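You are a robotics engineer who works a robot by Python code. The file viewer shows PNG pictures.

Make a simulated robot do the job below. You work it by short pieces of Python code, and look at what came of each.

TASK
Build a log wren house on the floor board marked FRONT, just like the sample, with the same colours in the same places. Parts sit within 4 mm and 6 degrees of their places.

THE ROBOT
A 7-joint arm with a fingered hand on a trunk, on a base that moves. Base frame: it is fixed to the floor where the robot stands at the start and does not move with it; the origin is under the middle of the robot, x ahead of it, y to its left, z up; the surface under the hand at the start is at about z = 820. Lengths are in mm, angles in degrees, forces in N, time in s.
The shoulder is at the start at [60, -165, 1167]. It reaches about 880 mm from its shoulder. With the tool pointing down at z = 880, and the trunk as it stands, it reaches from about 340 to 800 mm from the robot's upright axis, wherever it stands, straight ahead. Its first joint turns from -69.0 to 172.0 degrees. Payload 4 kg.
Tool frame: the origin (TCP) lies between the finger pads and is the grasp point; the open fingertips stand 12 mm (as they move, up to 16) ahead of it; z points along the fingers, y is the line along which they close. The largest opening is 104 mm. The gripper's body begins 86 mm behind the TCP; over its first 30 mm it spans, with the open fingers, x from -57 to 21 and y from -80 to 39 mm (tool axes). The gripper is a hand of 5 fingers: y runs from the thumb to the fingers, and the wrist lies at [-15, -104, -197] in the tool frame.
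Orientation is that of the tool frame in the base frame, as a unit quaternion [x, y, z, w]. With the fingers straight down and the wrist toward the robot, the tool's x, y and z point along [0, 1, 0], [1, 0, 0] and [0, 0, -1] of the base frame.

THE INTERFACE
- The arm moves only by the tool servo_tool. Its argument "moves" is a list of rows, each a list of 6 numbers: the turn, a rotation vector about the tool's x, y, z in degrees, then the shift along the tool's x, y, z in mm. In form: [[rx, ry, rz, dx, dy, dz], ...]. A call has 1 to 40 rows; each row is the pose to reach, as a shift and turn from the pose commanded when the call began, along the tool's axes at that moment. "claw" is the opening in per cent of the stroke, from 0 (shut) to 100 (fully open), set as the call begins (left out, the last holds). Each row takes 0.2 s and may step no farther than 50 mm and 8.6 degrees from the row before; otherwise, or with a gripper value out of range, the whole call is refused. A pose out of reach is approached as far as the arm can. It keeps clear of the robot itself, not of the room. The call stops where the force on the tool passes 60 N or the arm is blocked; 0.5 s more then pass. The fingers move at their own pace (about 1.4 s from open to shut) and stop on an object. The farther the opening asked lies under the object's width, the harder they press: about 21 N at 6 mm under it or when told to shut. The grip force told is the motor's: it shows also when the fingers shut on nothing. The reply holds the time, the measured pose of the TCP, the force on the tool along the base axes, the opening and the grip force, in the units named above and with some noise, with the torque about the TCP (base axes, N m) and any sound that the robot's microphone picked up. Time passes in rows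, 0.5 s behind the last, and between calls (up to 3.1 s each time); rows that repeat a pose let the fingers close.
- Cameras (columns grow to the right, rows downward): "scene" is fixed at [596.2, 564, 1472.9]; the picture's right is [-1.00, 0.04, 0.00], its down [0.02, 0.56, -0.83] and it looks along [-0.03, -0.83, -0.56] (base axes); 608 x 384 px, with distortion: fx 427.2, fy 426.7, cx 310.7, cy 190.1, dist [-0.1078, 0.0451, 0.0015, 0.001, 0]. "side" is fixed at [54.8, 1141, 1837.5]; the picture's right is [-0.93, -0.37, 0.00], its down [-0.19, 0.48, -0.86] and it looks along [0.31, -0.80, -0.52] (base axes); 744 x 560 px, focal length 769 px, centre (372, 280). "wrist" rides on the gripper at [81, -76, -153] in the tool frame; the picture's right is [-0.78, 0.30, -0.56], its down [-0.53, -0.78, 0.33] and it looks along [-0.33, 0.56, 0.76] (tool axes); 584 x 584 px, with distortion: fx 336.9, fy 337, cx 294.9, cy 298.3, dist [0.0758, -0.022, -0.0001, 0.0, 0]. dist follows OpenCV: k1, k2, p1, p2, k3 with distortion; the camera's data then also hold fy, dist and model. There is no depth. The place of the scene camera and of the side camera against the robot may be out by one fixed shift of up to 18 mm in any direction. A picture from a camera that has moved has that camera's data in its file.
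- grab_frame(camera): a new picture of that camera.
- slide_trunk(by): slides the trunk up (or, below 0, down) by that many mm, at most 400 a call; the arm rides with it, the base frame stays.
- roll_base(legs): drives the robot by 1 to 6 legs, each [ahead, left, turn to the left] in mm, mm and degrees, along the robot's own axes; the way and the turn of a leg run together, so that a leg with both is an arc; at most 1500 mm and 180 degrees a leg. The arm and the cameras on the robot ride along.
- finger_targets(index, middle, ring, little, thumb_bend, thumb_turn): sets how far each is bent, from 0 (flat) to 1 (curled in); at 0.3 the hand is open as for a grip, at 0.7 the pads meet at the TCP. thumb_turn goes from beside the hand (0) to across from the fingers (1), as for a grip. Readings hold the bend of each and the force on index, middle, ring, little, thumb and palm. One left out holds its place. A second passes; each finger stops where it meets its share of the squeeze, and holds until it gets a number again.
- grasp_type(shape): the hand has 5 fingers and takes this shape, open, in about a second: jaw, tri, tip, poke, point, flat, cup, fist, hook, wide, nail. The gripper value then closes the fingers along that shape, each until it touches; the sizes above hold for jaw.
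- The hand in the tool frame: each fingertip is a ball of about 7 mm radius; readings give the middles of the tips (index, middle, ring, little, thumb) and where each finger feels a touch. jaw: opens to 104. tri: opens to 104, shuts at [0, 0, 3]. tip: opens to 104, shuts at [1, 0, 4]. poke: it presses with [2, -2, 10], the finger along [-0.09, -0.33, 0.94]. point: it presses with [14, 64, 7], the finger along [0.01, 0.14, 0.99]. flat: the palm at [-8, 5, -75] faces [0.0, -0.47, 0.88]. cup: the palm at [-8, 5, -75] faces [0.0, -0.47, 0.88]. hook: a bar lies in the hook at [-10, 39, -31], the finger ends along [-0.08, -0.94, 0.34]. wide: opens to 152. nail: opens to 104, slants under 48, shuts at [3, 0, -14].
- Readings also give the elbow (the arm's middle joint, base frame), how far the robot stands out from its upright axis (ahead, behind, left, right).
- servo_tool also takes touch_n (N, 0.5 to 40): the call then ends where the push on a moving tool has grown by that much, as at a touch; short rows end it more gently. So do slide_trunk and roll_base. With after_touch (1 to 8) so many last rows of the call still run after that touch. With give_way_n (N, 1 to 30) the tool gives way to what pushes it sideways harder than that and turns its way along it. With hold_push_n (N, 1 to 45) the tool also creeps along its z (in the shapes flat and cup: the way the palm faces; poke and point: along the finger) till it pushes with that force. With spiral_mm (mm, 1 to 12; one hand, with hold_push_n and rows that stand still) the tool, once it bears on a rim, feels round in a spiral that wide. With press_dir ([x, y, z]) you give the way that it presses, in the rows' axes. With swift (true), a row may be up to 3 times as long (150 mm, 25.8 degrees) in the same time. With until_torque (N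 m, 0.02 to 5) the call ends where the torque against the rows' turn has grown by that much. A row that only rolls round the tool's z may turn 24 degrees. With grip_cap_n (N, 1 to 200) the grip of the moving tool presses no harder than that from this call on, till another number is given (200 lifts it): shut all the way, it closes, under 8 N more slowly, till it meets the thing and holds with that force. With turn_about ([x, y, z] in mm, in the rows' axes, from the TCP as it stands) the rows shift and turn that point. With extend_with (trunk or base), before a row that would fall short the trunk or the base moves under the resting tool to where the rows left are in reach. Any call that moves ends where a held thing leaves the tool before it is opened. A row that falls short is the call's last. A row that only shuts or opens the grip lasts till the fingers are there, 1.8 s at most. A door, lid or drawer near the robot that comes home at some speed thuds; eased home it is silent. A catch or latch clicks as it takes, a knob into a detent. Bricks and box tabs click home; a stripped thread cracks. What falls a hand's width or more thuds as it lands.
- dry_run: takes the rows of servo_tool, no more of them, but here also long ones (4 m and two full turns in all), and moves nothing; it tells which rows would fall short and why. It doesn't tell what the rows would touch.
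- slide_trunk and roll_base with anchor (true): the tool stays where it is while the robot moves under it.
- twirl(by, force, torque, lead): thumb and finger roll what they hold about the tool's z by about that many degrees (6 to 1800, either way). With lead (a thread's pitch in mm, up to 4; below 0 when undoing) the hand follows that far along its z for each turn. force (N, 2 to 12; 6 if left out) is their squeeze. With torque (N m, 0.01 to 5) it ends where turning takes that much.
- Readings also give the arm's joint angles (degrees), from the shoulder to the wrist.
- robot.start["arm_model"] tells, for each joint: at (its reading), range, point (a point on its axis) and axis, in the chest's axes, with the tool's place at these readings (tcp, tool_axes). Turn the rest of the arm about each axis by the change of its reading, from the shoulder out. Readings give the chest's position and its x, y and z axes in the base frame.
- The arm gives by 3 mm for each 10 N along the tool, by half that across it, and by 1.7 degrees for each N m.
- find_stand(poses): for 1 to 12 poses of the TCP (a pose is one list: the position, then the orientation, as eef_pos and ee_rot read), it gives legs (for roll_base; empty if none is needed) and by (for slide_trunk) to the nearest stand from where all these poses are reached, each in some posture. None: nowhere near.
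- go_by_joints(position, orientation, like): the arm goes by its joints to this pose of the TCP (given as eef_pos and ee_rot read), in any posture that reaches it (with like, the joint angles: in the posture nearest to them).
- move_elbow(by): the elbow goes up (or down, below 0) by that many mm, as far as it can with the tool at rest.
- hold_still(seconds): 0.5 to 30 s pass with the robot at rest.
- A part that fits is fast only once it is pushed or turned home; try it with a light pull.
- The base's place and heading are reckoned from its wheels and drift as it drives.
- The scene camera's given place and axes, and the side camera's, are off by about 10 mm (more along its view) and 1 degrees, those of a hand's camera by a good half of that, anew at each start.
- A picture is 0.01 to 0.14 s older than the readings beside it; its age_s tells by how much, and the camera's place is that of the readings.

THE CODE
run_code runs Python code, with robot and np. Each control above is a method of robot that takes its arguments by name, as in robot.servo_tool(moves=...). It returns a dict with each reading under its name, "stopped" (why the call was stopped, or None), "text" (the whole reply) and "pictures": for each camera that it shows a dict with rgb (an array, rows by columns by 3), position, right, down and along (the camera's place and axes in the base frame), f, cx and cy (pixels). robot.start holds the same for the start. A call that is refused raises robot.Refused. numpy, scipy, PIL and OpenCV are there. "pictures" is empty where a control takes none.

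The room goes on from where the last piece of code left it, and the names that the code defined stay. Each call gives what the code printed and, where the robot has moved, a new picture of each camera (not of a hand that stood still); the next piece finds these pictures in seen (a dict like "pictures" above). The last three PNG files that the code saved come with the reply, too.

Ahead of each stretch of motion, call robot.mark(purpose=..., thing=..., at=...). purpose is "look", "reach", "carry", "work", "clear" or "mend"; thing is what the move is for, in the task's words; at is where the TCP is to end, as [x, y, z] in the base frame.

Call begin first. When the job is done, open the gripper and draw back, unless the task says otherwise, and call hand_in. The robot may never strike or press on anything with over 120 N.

Request:
begin()

```text
The code runs in /workdir/runs/start0.
clock: 0.0
eef_pos: [353.0, -576.0, 1113.7]
ee_rot: [0.706, 0.708, 0.0, 0.0]
ft_force: [-1.0, 0.9, 0.8]
moment: [0.03, -0.03, 0.02]
finger_gap: 103.3
finger_force: 0.0
shape: jaw
bend: [0.3, 0.3, 0.3, 0.3, 0.3, 0.97]
finger forces: [0.0, 0.0, 0.0, 0.1, 0.1, 0.0]
fingertips: [[5.5, 57.5, 3.5], [-11.9, 58.2, 4.2], [-28.6, 59.3, 0.1], [-42.5, 57.1, -19.1], [0.0, -58.7, 1.9]]
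joint angles: [66.5, 112.8, -51.9, 93.1, 109.7, -69.8, -15.8]
elbow: [-41.0, -485.5, 1225.1]
trunk travel left (down, up): [-662.0, 248.0]
robot x, y, heading: [-4.1, 0.8, -0.1]
stands out: [429.0, 240.0, 240.0, 638.0]
chest position: [0.0, -5.1, 1167.9]
chest axes: [[1.0, 0.0, -0.0004], [0.0, 1.0, 0.0045], [0.0004, -0.0045, 1.0]]
at 0 s; pictures: scene, wrist, side
```

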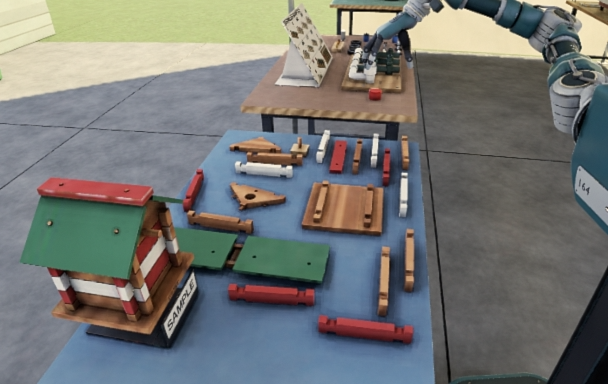

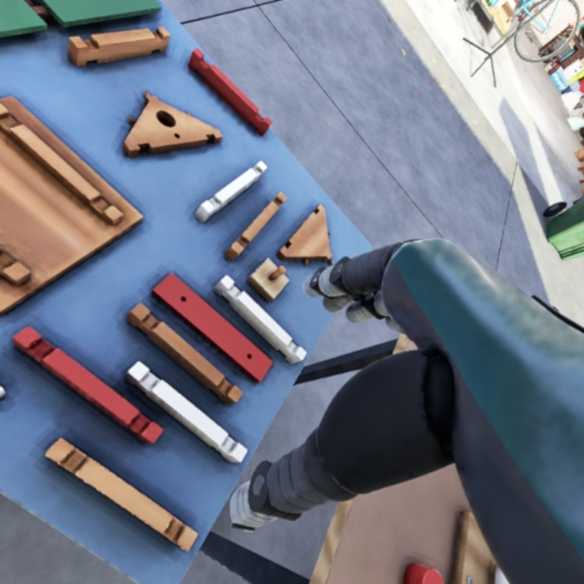

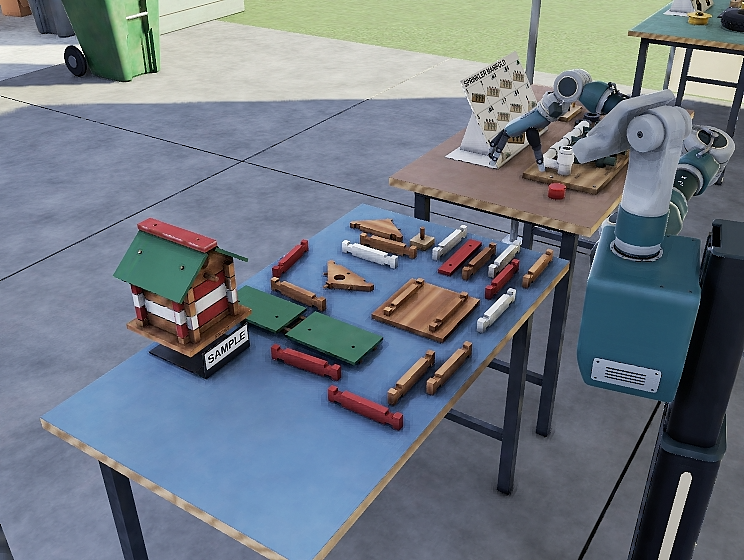

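```python
import numpy as np, cv2, os, json
from PIL import Image
print(os.getcwd(), os.listdir('.'))
st=robot.start
print(st.keys())
for k,v in st['pictures'].items():
    print(k,{kk:(vv if kk!='rgb' else vv.shape) for kk,vv in v.items()})
print(st['arm_model'])
print(st['text'])
def crop(img,x0,y0,x1,y1,s,name):
    im=Image.fromarray(np.asarray(img).astype(np.uint8)).crop((x0,y0,x1,y1)).resize((int((x1-x0)*s),int((y1-y0)*s)),Image.LANCZOS)
    im.save(name); return im
crop(st['pictures']['scene']['rgb'],0,160,220,360,5,'a.png')
crop(st['pictures']['side']['rgb'],100,200,280,390,6,'b.png')
crop(st['pictures']['side']['rgb'],230,200,580,440,4,'c.png')
```

```text
/workdir/runs/start0 ['now.json', '.link', '.new', '.mark', '.shown', 'printed.txt', 'pics']
dict_keys(['stopped', 'text', 'clock', 'eef_pos', 'ee_rot', 'ft_force', 'moment', 'finger_gap', 'finger_force', 'shape', 'bend', 'finger forces', 'fingertips', 'joint angles', 'elbow', 'trunk travel left (down, up)', 'robot x, y, heading', 'stands out', 'chest position', 'chest axes', 'pictures', 'arm_model'])
scene {'position': array([ 596.2,  564. , 1472.9]), 'right': array([-0.9993,  0.0369,  0.    ]), 'down': array([ 0.0207,  0.5598, -0.8284]), 'along': array([-0.0306, -0.8278, -0.5601]), 'f': 427.2, 'cx': 310.7, 'cy': 190.1, 'fy': 426.7, 'dist': array([-0.1078,  0.0451,  0.0015,  0.001 ,  0.    ]), 'model': 'radial', 'age_s': 0.032, 'rgb': (384, 608, 3)}
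wrist {'position': array([ 277.7, -494.3, 1265.9]), 'right': array([ 0.2949, -0.7773,  0.5558]), 'down': array([-0.7785, -0.5327, -0.3319]), 'along': array([ 0.5541, -0.3347, -0.7622]), 'f': 336.9, 'cx': 294.9, 'cy': 298.3, 'fy': 337.0, 'dist': array([ 0.0758, -0.022 , -0.0001,  0.    ,  0.    ]), 'model': 'radial', 'age_s': 0.025, 'rgb': (584, 584, 3)}
side {'position': array([  54.8, 1141. , 1837.5]), 'right': array([-0.9301, -0.3673,  0.    ]), 'down': array([-0.1895,  0.4799, -0.8566]), 'along': array([ 0.3147, -0.7967, -0.5159]), 'f': 769.3, 'cx': 372.0, 'cy': 280.0, 'age_s': 0.025, 'rgb': (560, 744, 3)}
{'at': [66.52, 112.85, -51.93, 93.1, 109.73, -69.76, -15.85], 'range': [[-66.0, 170.0], [-23.0, 147.0], [-147.0, 147.0], [2.0, 144.0], [-164.0, 164.0], [-115.0, 115.0], [-172.0, 172.0]], 'point': [[59.6, -89.7, 0.3], [59.6, -159.7, 0.7], [23.2, -253.6, 16.8], [-43.3, -478.9, 60.2], [45.7, -523.6, 91.2], [247.8, -578.9, 149.8], [280.9, -579.3, 105.9]], 'axis': [[0.0, -1.0, 0.0045], [-0.3981, -0.0042, -0.9174], [-0.3562, -0.9208, 0.1587], [-0.2079, 0.2437, 0.9473], [0.9289, -0.2542, 0.2693], [-0.2182, -0.9633, -0.1564], [0.6021, -0.0067, -0.7984]], 'slides': [False, False, False, False, False, False, False], 'tcp': [352.3, -565.6, -47.5], 'tool_axes': [[0.0002, 1.0, -0.0083], [1.0, -0.0002, 0.0003], [0.0003, -0.0083, -1.0]]}
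clock: 0.0
eef_pos: [353.0, -576.0, 1113.7]
ee_rot: [0.706, 0.708, 0.0, 0.0]
ft_force: [-1.0, 0.9, 0.8]
moment: [0.03, -0.03, 0.02]
finger_gap: 103.3
finger_force: 0.0
shape: jaw
bend: [0.3, 0.3, 0.3, 0.3, 0.3, 0.97]
finger forces: [0.0, 0.0, 0.0, 0.1, 0.1, 0.0]
fingertips: [[5.5, 57.5, 3.5], [-11.9, 58.2, 4.2], [-28.6, 59.3, 0.1], [-42.5, 57.1, -19.1], [0.0, -58.7, 1.9]]
joint angles: [66.5, 112.8, -51.9, 93.1, 109.7, -69.8, -15.8]
elbow: [-41.0, -485.5, 1225.1]
trunk travel left (down, up): [-662.0, 248.0]
robot x, y, heading: [-4.1, 0.8, -0.1]
stands out: [429.0, 240.0, 240.0, 638.0]
chest position: [0.0, -5.1, 1167.9]
chest axes: [[1.0, 0.0, -0.0004], [0.0, 1.0, 0.0045], [0.0004, -0.0045, 1.0]]
at 0 s; pictures: a.png, b.png, c.png
```

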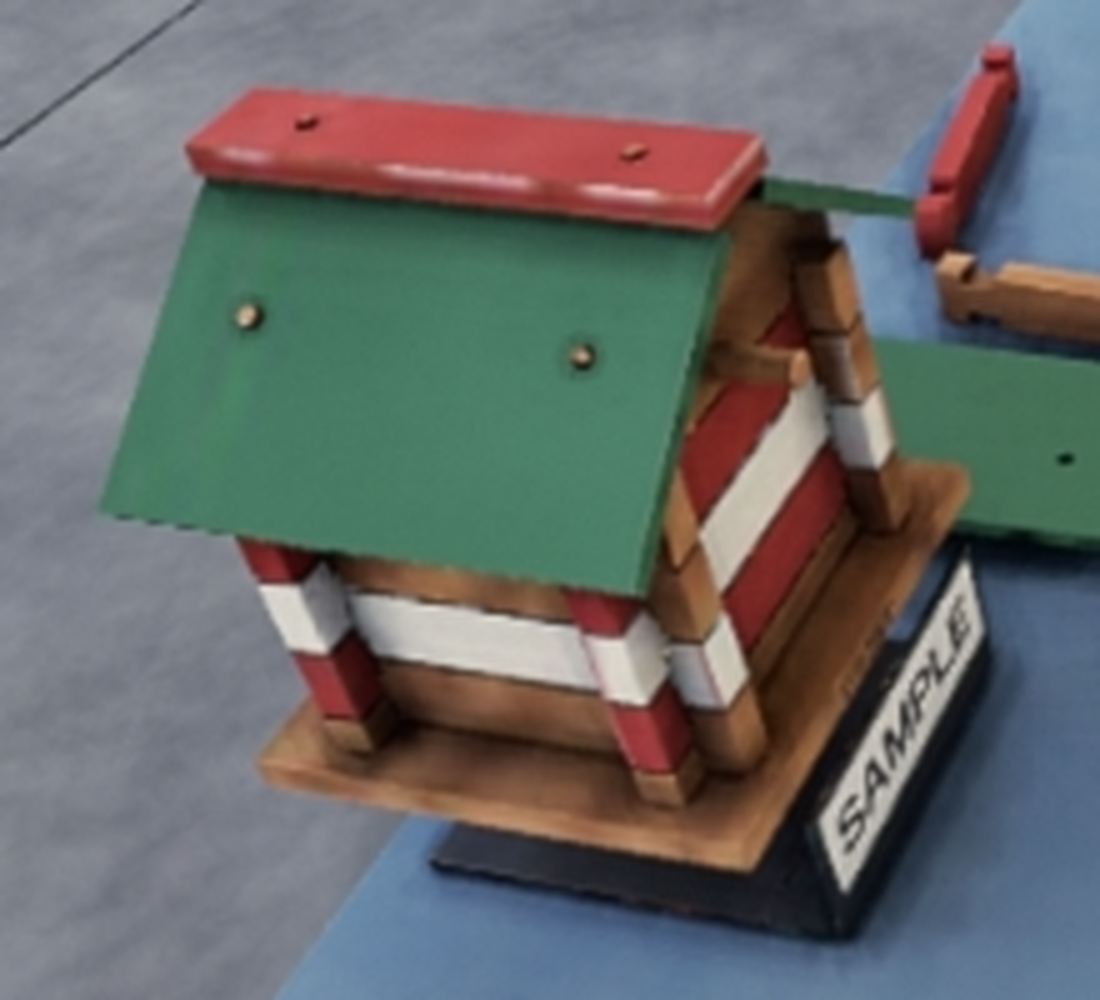

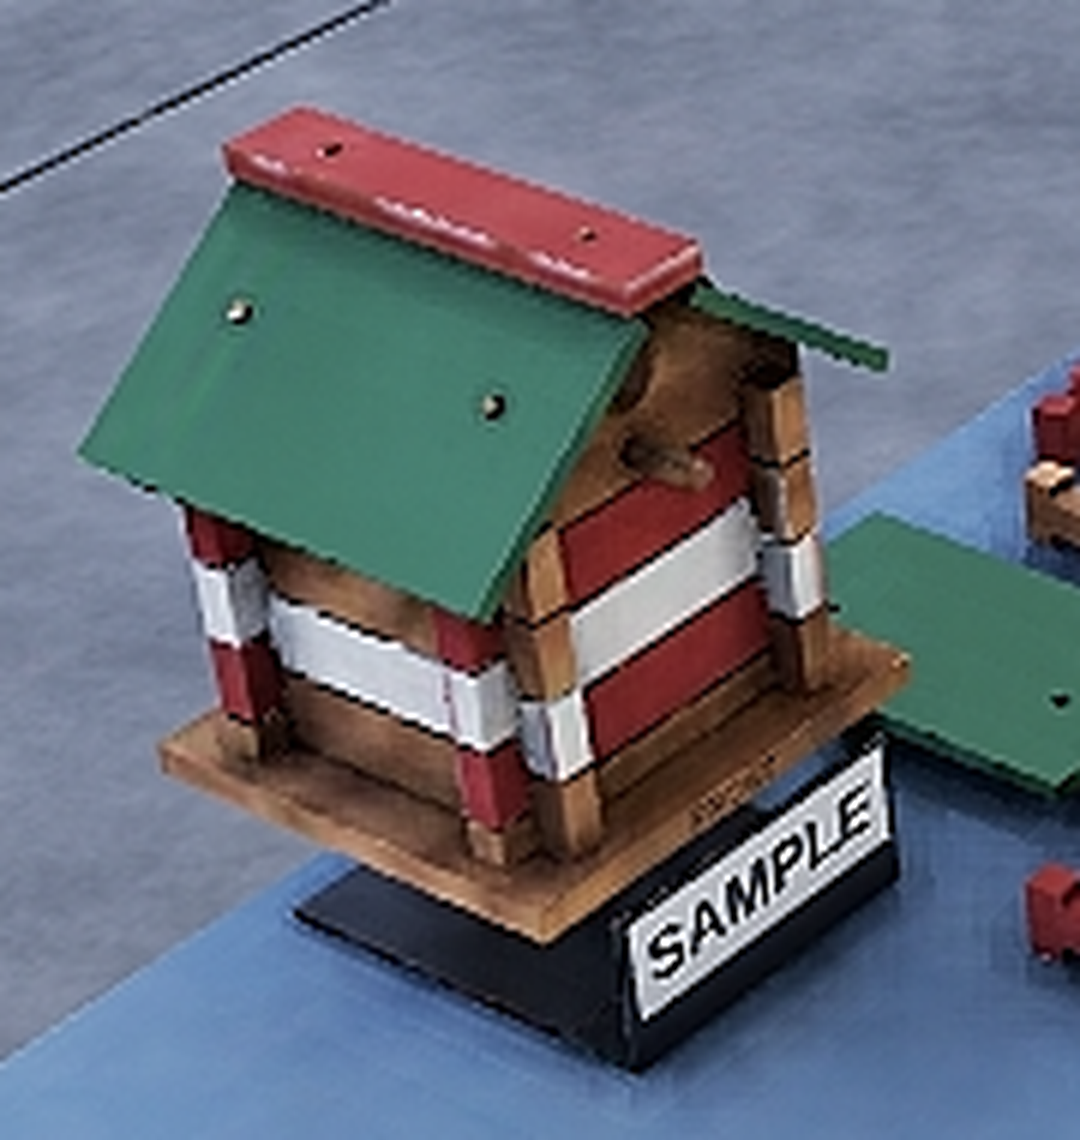

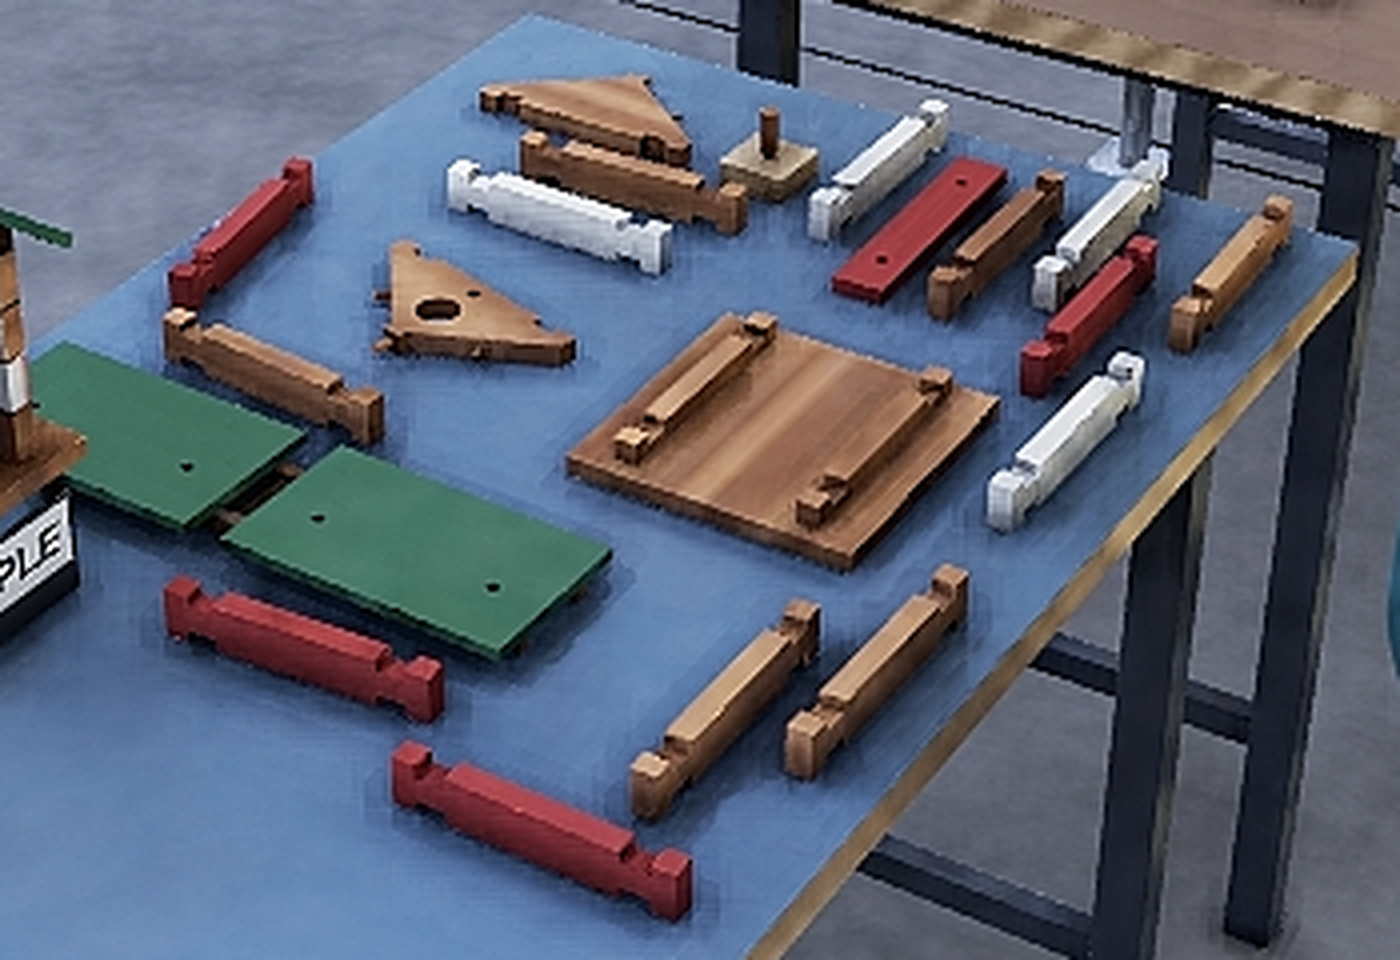

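```python
crop(st['pictures']['scene']['rgb'],160,120,440,360,5,'a.png')
crop(st['pictures']['wrist']['rgb'],0,0,340,320,4,'b.png')
crop(st['pictures']['wrist']['rgb'],0,240,340,584,4,'c.png')
print(os.listdir('pics')); print(open('now.json').read()[:1500])
```

```text
['001_scene.png', '000_scene.png', '000_wrist.json', '000_scene.json', '001_wrist.json', '001_side.png', '001_side.json', '001_wrist.png', '000_wrist.png', '000_side.json', '001_scene.json', '000_side.png']
{"scene": "pics/001_scene", "wrist": "pics/001_wrist", "side": "pics/001_side"}
at 0 s; pictures: a.png, b.png, c.png
```

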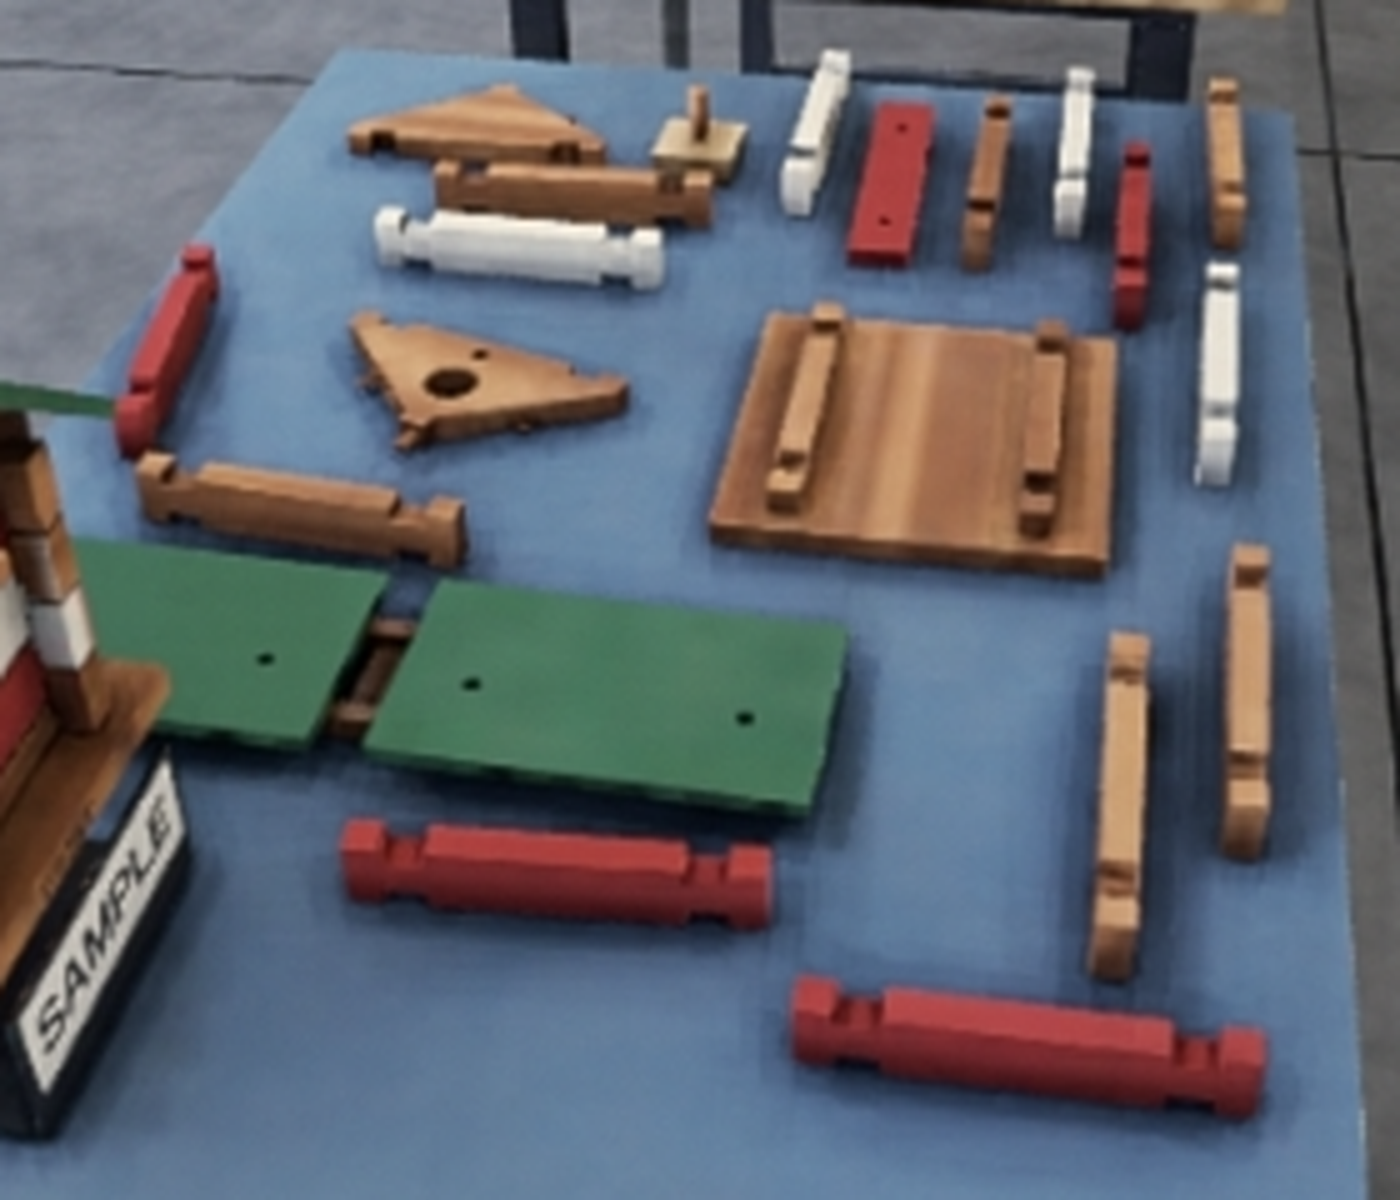

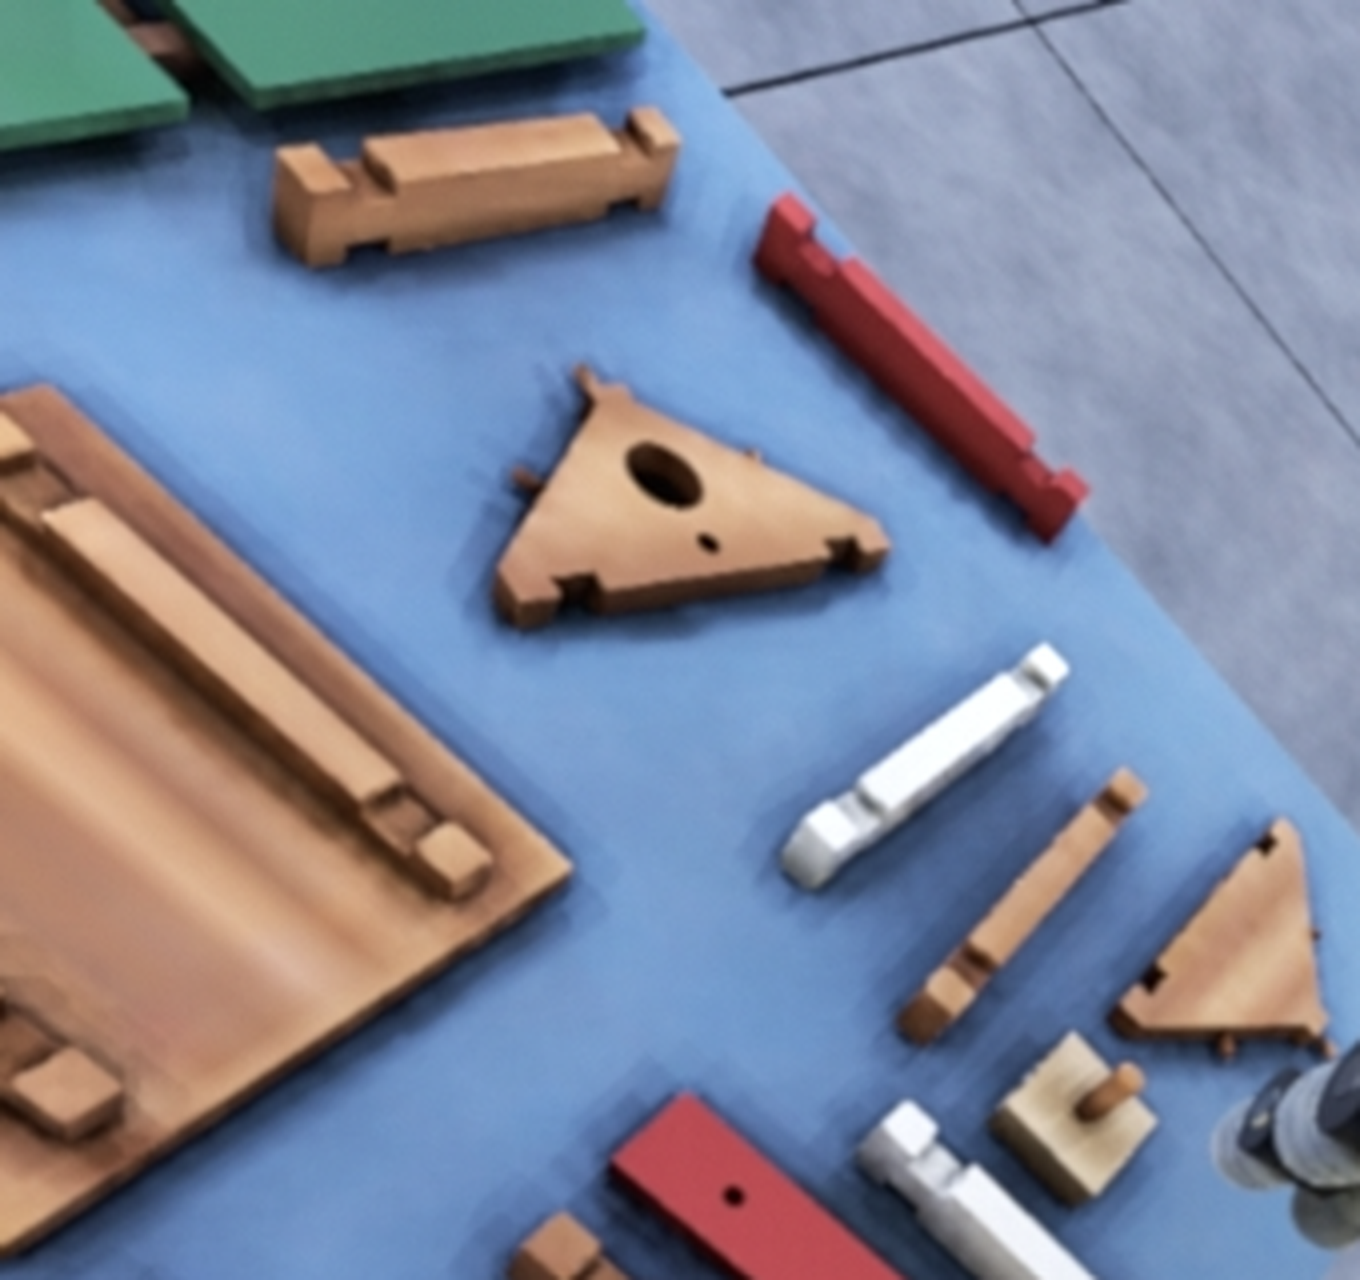

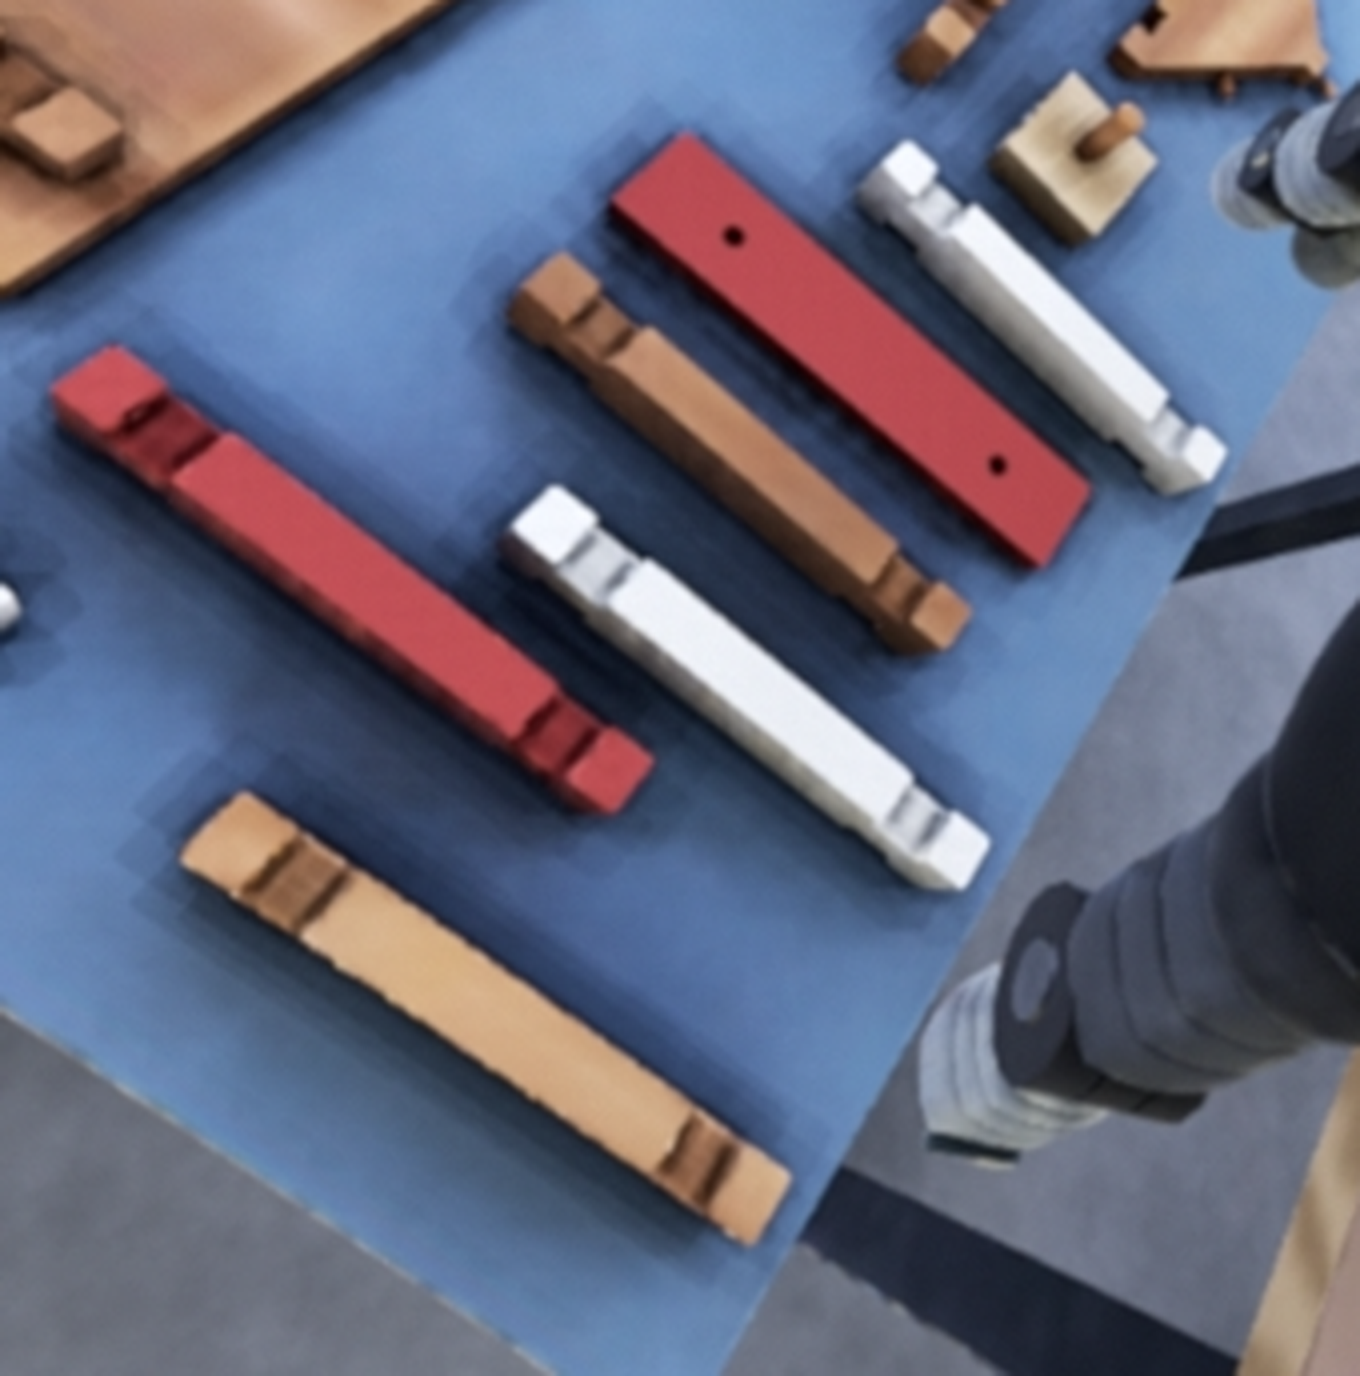

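```python
lib = r'''
import numpy as np, cv2
from PIL import Image, ImageDraw
from scipy.spatial.transform import Rotation as Rot
from scipy.optimize import least_squares
np.set_printoptions(precision=2,suppress=True,linewidth=160)
class Cam:
    def __init__(s,p):
        R=np.array([p['right'],p['down'],p['along']],float).T
        U,_,Vt=np.linalg.svd(R); s.R=U@Vt
        s.t=np.array(p['position'],float)
        s.fx=p['f']; s.fy=p.get('fy',p['f']); s.cx=p['cx']; s.cy=p['cy']
        s.dist=np.array(p.get('dist',np.zeros(5)),float)
        s.img=np.asarray(p['rgb'])
    def copy(s):
        import copy; return copy.copy(s)
    def proj(s,P):
        P=np.asarray(P,float); q=(P-s.t)@s.R
        x=q[...,0]/q[...,2]; y=q[...,1]/q[...,2]
        k1,k2,p1,p2,k3=s.dist; r2=x*x+y*y
        rad=1+k1*r2+k2*r2*r2+k3*r2**3
        xd=x*rad+2*p1*x*y+p2*(r2+2*x*x); yd=y*rad+p1*(r2+2*y*y)+2*p2*x*y
        return np.stack([xd*s.fx+s.cx,yd*s.fy+s.cy],-1)
    def ray(s,uv):
        uv=np.asarray(uv,float); xd=(uv[...,0]-s.cx)/s.fx; yd=(uv[...,1]-s.cy)/s.fy
        x=xd.copy(); y=yd.copy(); k1,k2,p1,p2,k3=s.dist
        for i in range(20):
            r2=x*x+y*y; rad=1+k1*r2+k2*r2*r2+k3*r2**3
            x=(xd-2*p1*x*y-p2*(r2+2*x*x))/rad; y=(yd-p1*(r2+2*y*y)-2*p2*x*y)/rad
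        d=np.stack([x,y,np.ones_like(x)],-1)@s.R.T
        return d/np.linalg.norm(d,axis=-1,keepdims=True)
    def hit(s,uv,z):
        d=s.ray(uv); return s.t+d*((z-s.t[2])/d[...,2])[...,None]
def tri(obs):
    A=np.zeros((3,3)); b=np.zeros(3)
    for c,uv in obs:
        d=c.ray(uv); M=np.eye(3)-np.outer(d,d); A+=M; b+=M@c.t
    P=np.linalg.solve(A,b)
    return P,[float(np.linalg.norm(c.proj(P)-np.array(uv))) for c,uv in obs]
def crop(img,x0,y0,x1,y1,s,name=None):
    im=Image.fromarray(np.clip(np.asarray(img),0,255).astype(np.uint8)).crop((x0,y0,x1,y1)).resize((int((x1-x0)*s),int((y1-y0)*s)),Image.BICUBIC)
    if name: im.save(name)
    return im
def ortho(cam,z,x0,x1,y0,y1,s,name=None,grid=50):
    # top view: up = +x, left = +y
    H=int((x1-x0)*s); W=int((y1-y0)*s)
    X=x1-(np.arange(H)+.5)/s; Y=y1-(np.arange(W)+.5)/s
    P=np.stack([X[:,None]+0*Y[None],Y[None]+0*X[:,None],np.full((H,W),z)],-1)
    uv=cam.proj(P).astype(np.float32)
    dep=((P-cam.t)@cam.R)[...,2]; uv[dep<=0]=-99
    out=cv2.remap(np.clip(cam.img,0,255).astype(np.uint8),uv[...,0],uv[...,1],cv2.INTER_CUBIC)
    im=Image.fromarray(out); d=ImageDraw.Draw(im)
    if grid:
        for x in np.arange(np.ceil(x0/grid)*grid,x1,grid):
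            d.text((2,(x1-x)*s),str(int(x)),fill=(255,255,0))
            for y in np.arange(np.ceil(y0/grid)*grid,y1,grid):
                u=(y1-y)*s; v=(x1-x)*s; d.line([u-4,v,u+4,v],fill=(255,255,0)); d.line([u,v-4,u,v+4],fill=(255,255,0))
        for y in np.arange(np.ceil(y0/grid)*grid,y1,grid): d.text(((y1-y)*s,2),str(int(y)),fill=(255,255,0))
    if name: im.save(name)
    return im
'''
open('lib.py','w').write(lib); exec(lib)
def grabavg(name,n=6):
    rs=[robot.grab_frame(camera=name) for i in range(n)]
    return rs
import time
t=time.time()
G={k:grabavg(k) for k in ['scene','side','wrist']}
print(time.time()-t)
print(G['wrist'][0].keys()); print(G['wrist'][0]['text'])
for k in G:
    ims=np.array([r['pictures'][k]['rgb'] for r in G[k]],float)
    print(k,ims.std(0).mean(), [r['pictures'][k]['position'] for r in G[k]][:6])
```

```text
4.780256748199463
dict_keys(['stopped', 'text', 'taken', 'pictures'])
taken
scene 0.6641103613423925 [array([ 596.2,  564. , 1472.9]), array([ 596.2,  564. , 1472.9]), array([ 596.2,  564. , 1472.9]), array([ 596.2,  564. , 1472.9]), array([ 596.2,  564. , 1472.9]), array([ 596.2,  564. , 1472.9])]
side 0.6579688479701955 [array([  54.8, 1141. , 1837.5]), array([  54.8, 1141. , 1837.5]), array([  54.8, 1141. , 1837.5]), array([  54.8, 1141. , 1837.5]), array([  54.8, 1141. , 1837.5]), array([  54.8, 1141. , 1837.5])]
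wrist 3.1182744876975876 [array([ 277.7, -494.3, 1265.9]), array([ 277.7, -494.3, 1265.9]), array([ 277.7, -494.3, 1265.9]), array([ 277.7, -494.3, 1265.9]), array([ 277.7, -494.3, 1265.9]), array([ 277.7, -494.3, 1265.9])]
at 0 s; pictures: none, as the robot has not moved
```

```python
C0={}
for k in G:
    p=dict(G[k][0]['pictures'][k]); p['rgb']=np.mean([r['pictures'][k]['rgb'] for r in G[k]],0); C0[k]=Cam(p)
ortho(C0['scene'],830,250,1050,-620,400,1.3,'a.png')
ortho(C0['side'],830,250,1050,-620,400,1.3,'b.png')
ortho(C0['wrist'],830,250,1050,-620,400,1.3,'c.png')
```

```text
at 0 s; pictures: a.png, b.png, c.png
```

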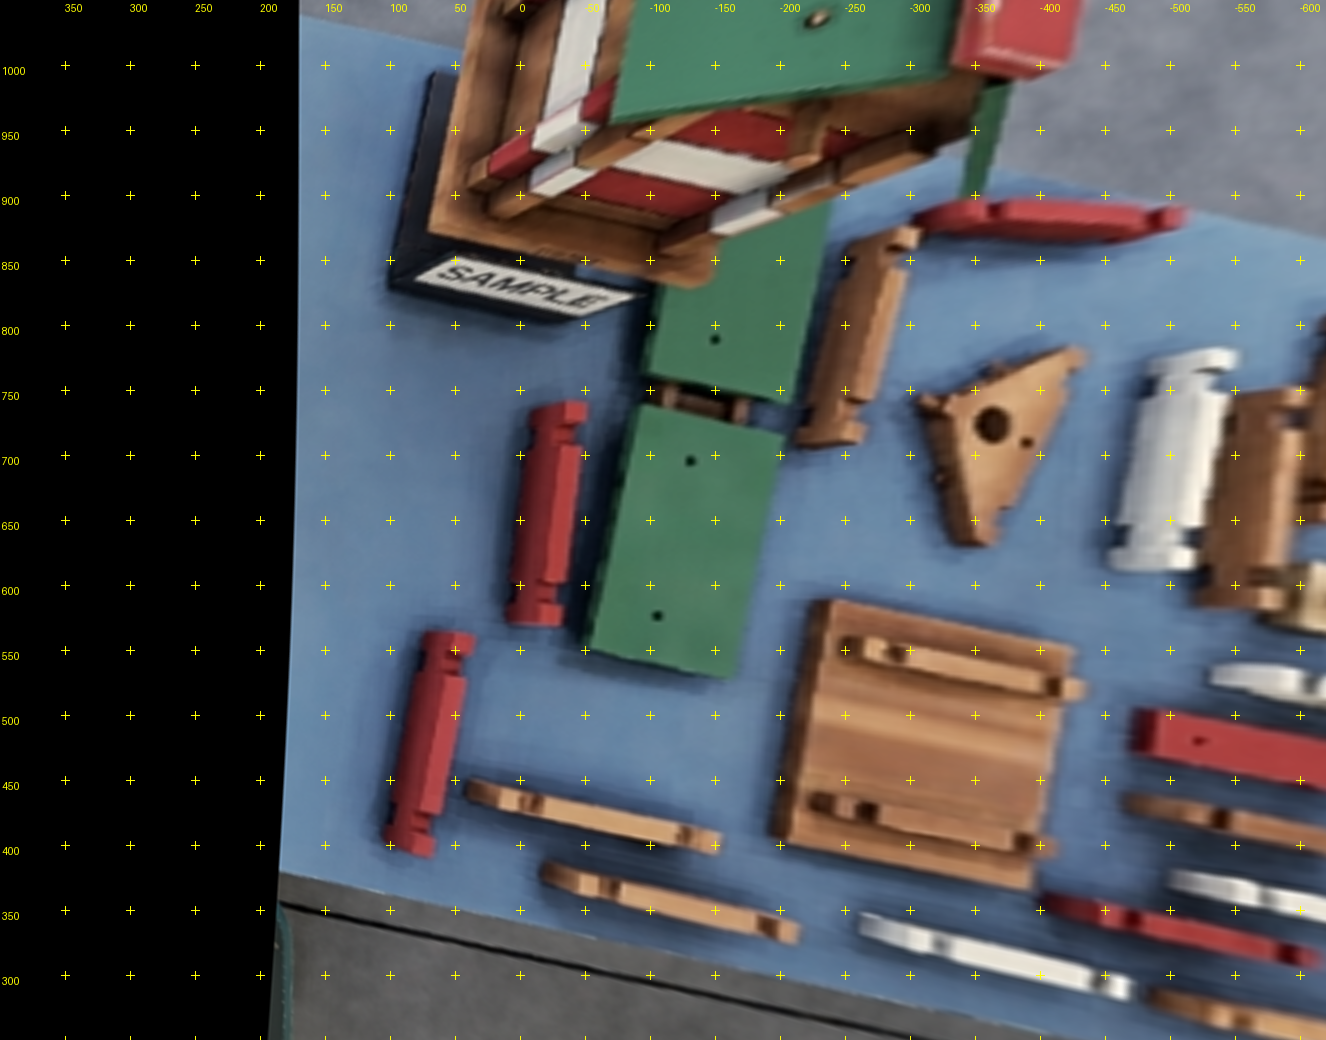

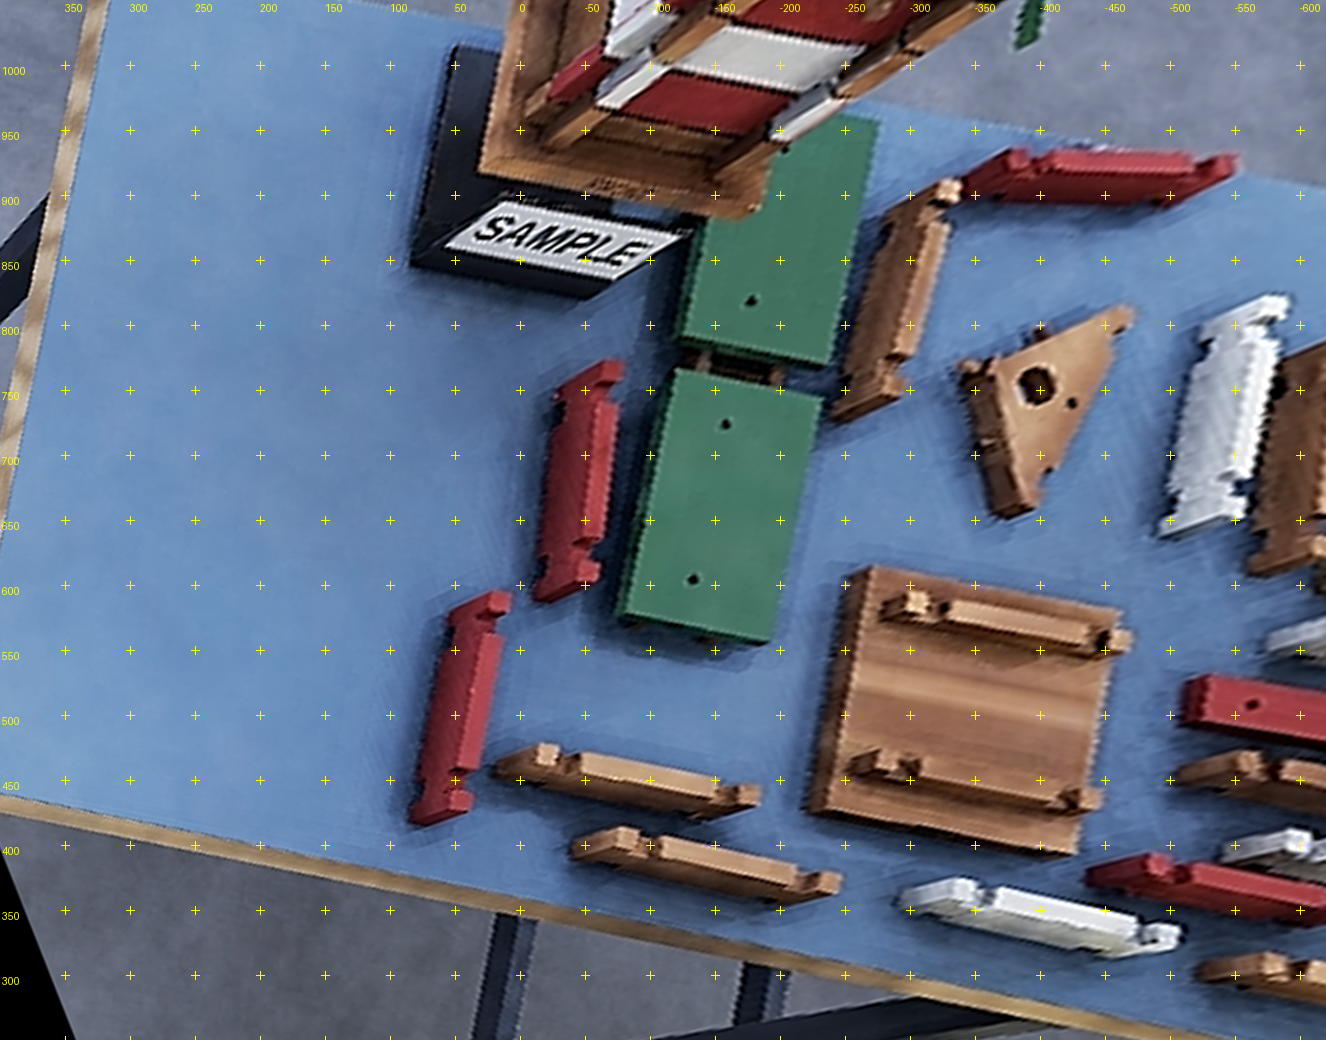

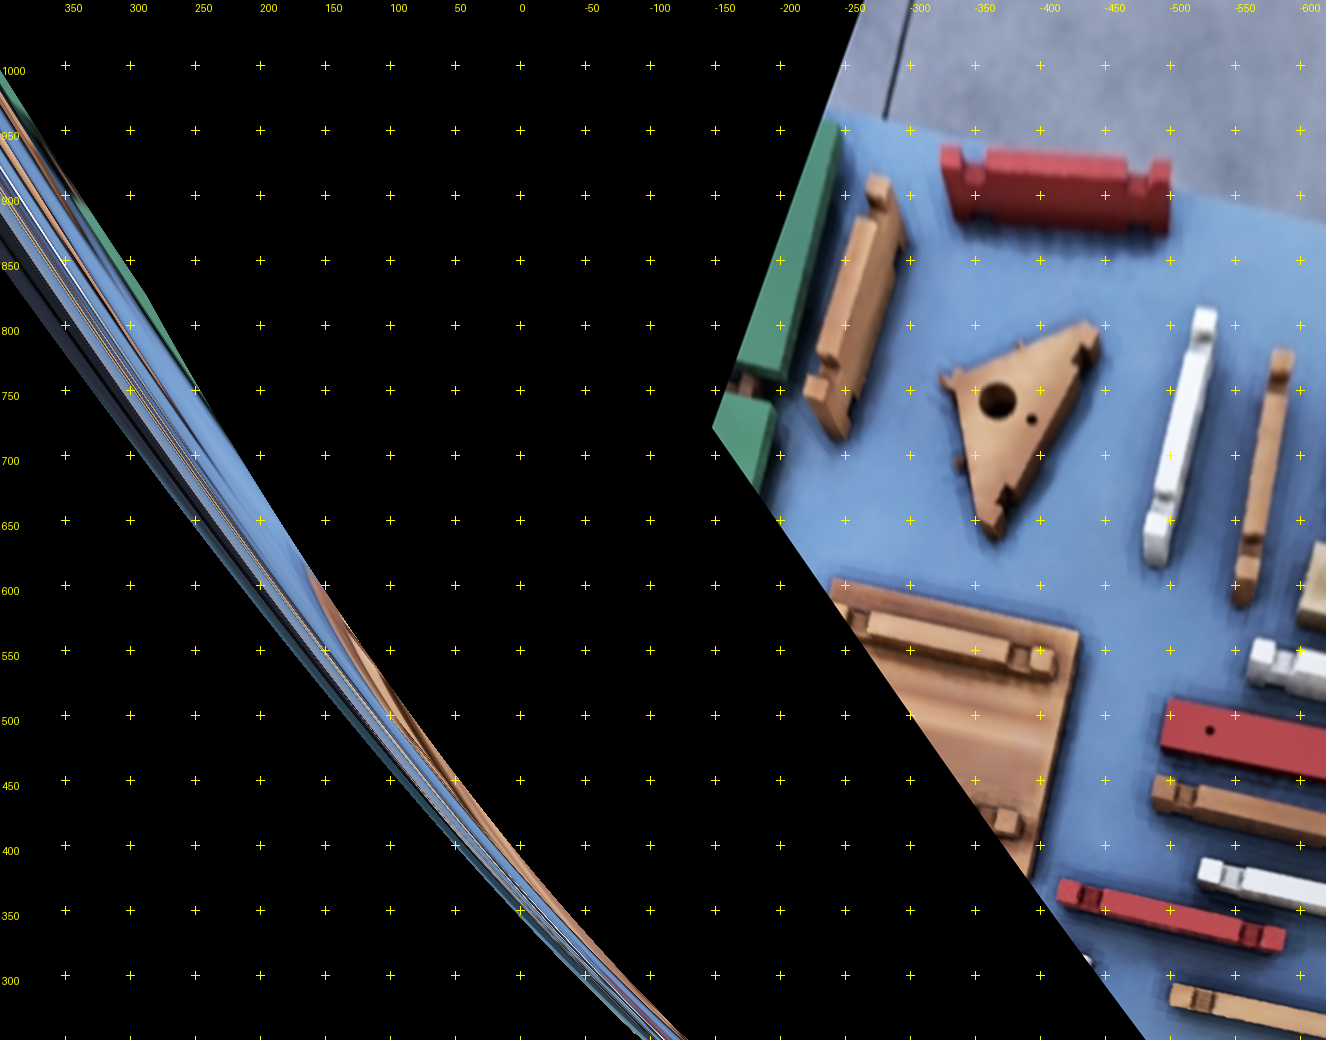

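```python
obs={
'capH1':{'scene':(336.8,163.8),'side':(450.25,265),'wrist':(183.5,299)},
'capH2':{'scene':(340.6,145.4),'side':(470.5,245.5),'wrist':(249.25,356.25)},
'gH':{'scene':(250.2,196.2),'side':(339.25,277.25),'wrist':(166.25,118.5)},
'gP':{'scene':(256.2,190.6),'side':(348.5,273.25),'wrist':(177,135.75)},
'r1':{'scene':(254.4,256.8),'side':(309.5,329.5)},
'r2':{'scene':(309,263.6),'side':(353.25,346.75)},
'r3':{'scene':(213,251.8),'side':(276.75,316.5)},
'b1':{'scene':(313.8,182.4),'side':(412.75,278.25),'wrist':(143,216.25)},
'b2':{'scene':(383.2,188),'side':(479.75,299)},
'b3':{'scene':(381.4,231.4),'side':(442.75,339)},
'b4':{'scene':(302,224.6),'side':(371.75,314.5),'wrist':(11.75,96.25)},
't1':{'scene':(228.2,130.4),'side':(362.5,203.5),'wrist':(373,247)},
't2':{'scene':(418.2,142.8),'side':(569.25,260.75)},
'dw':{'scene':(299.6,138),'side':(422.25,227.5),'wrist':(282.5,269.5)},
'rc1':{'scene':(160+386/5,120+574/5),'side':(230+305/4,200+432/4),'wrist':(255/4,93/4)},
'rc2':{'scene':(160+441/5,120+578/5),'side':(230+340/4,200+447/4),'wrist':(187/4,97/4)},
's1':{'scene':(249/5,160+315/5),'side':(100+239/6,200+311/6)},
's2':{'scene':(582/5,160+357/5),'side':(100+493/6,200+406/6)},
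's3':{'scene':(305/5,160+122/5),'side':(100+331/6,200+150/6)},
's4':{'scene':(634/5,160+153/5),'side':(100+588/6,200+236/6)},
's5':{'scene':(101/5,160+510/5),'side':(100+78/6,200+452/6)},
's6':{'scene':(638/5,160+590/5),'side':(100+482/6,200+617/6)},
's7':{'scene':(258/5,160+762/5),'side':(100+158/6,200+750/6)},
's8':{'scene':(750/5,160+850/5),'side':(100+545/6,200+918/6)},
's9':{'scene':(800/5,160+368/5),'side':(100+703/6,200+473/6)},
}
del obs['t1']['wrist']
def adj(c,d):
    c=c.copy(); c.R=Rot.from_rotvec(np.radians(d[:3])).as_matrix()@c.R; c.t=c.t+d[3:]; return c
names=list(obs); cn=['scene','side','wrist']
P0=np.array([tri([(C0[k],np.array(v)-.5) for k,v in obs[n].items()])[0] for n in names])
def res(x):
    cs={k:adj(C0[k],x[6*i:6*i+6]) for i,k in enumerate(cn)}
    P=x[18:].reshape(-1,3); r=[]
    for n,p in zip(names,P):
        for k,v in obs[n].items(): r+=list((cs[k].proj(p)-(np.array(v)-.5))/.4)
    r+=list(x[0:3]/.7)+list(x[3:6]/10)+list(x[6:9]/.7)+list(x[9:12]/10)+list(x[12:15]/.35)+list(x[15:18]/3.5)
    I=names.index
    r+=[(P[I('t1'),2]-820)/3,(P[I('t2'),2]-P[I('t1'),2])/1]
    for a in ['b2','b3','b4']: r.append((P[I(a),2]-P[I('b1'),2])/.5)
    for a in ['r2','r3','rc1','rc2']: r.append((P[I(a),2]-P[I('r1'),2])/.5)
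    return np.array(r)
s=least_squares(res,np.r_[np.zeros(18),P0.ravel()],loss='soft_l1')
print(s.x[:18].reshape(3,6),s.cost)
C1={k:adj(C0[k],s.x[6*i:6*i+6]) for i,k in enumerate(cn)}
PT=dict(zip(names,s.x[18:].reshape(-1,3)))
for n in names: print(n,PT[n],[round(float(np.linalg.norm(C1[k].proj(PT[n])-np.array(v)+.5)),2) for k,v in obs[n].items()])
print({k:st[k] for k in ['eef_pos','ee_rot']})
ortho(C1['wrist'],848,230,950,-800,-200,1.8,'a.png')
ortho(C1['scene'],848,230,1000,-800,150,1.4,'b.png')
```

```text
[[-0.43 -0.98 -0.24  0.08 -3.61 -3.05]
 [ 0.57 -0.57 -0.87  1.88  3.69  0.11]
 [-0.04 -0.07  0.58 -0.24 -0.01  0.01]] 12.67586831082508
capH1 [ 486.78 -528.52  834.74] [0.33, 0.19, 0.1]
capH2 [ 463.86 -646.83  834.41] [0.04, 0.09, 0.06]
gH [ 729.38 -366.02  841.68] [0.15, 0.18, 0.07]
gP [ 715.1  -391.96  841.42] [0.09, 0.12, 0.02]
r1 [ 701.62 -127.87  845.2 ] [0.09, 0.1]
r2 [ 584.77 -100.32  845.22] [0.04, 0.06]
r3 [ 794.45 -149.26  845.24] [0.17, 0.24]
b1 [ 558.49 -427.82  837.97] [0.4, 0.94, 0.08]
b2 [ 374.86 -388.67  838.  ] [0.28, 0.31]
b3 [ 412.68 -204.04  838.  ] [0.37, 0.27]
b4 [ 596.32 -242.64  837.94] [0.07, 0.43, 0.14]
t1 [ 845.05 -820.49  820.25] [0.26, 0.16]
t2 [ 204.   -676.1   820.37] [0.19, 0.2]
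dw [ 594.06 -624.79  877.25] [0.19, 0.15, 0.01]
rc1 [ 745.4  -205.27  844.89] [0.44, 0.22, 0.62]
rc2 [ 720.73 -199.01  845.41] [0.36, 0.44, 0.27]
s1 [ 991.51   36.2  1078.22] [0.05, 0.07]
s2 [ 874.43   62.76 1078.19] [0.04, 0.06]
s3 [ 986.4   -19.98 1113.49] [0.18, 0.25]
s4 [ 865.82    9.28 1115.59] [0.02, 0.03]
s5 [1029.69   84.22 1041.85] [0.01, 0.02]
s6 [ 853.08  114.68 1032.29] [0.12, 0.16]
s7 [1039.96   65.39  905.13] [0.12, 0.16]
s8 [849.46 112.87 911.85] [0.01, 0.02]
s9 [ 828.57   17.39 1035.28] [0.25, 0.33]
{'eef_pos': [353.0, -576.0, 1113.7], 'ee_rot': [0.706, 0.708, 0.0, 0.0]}
at 0 s; pictures: a.png, b.png
```

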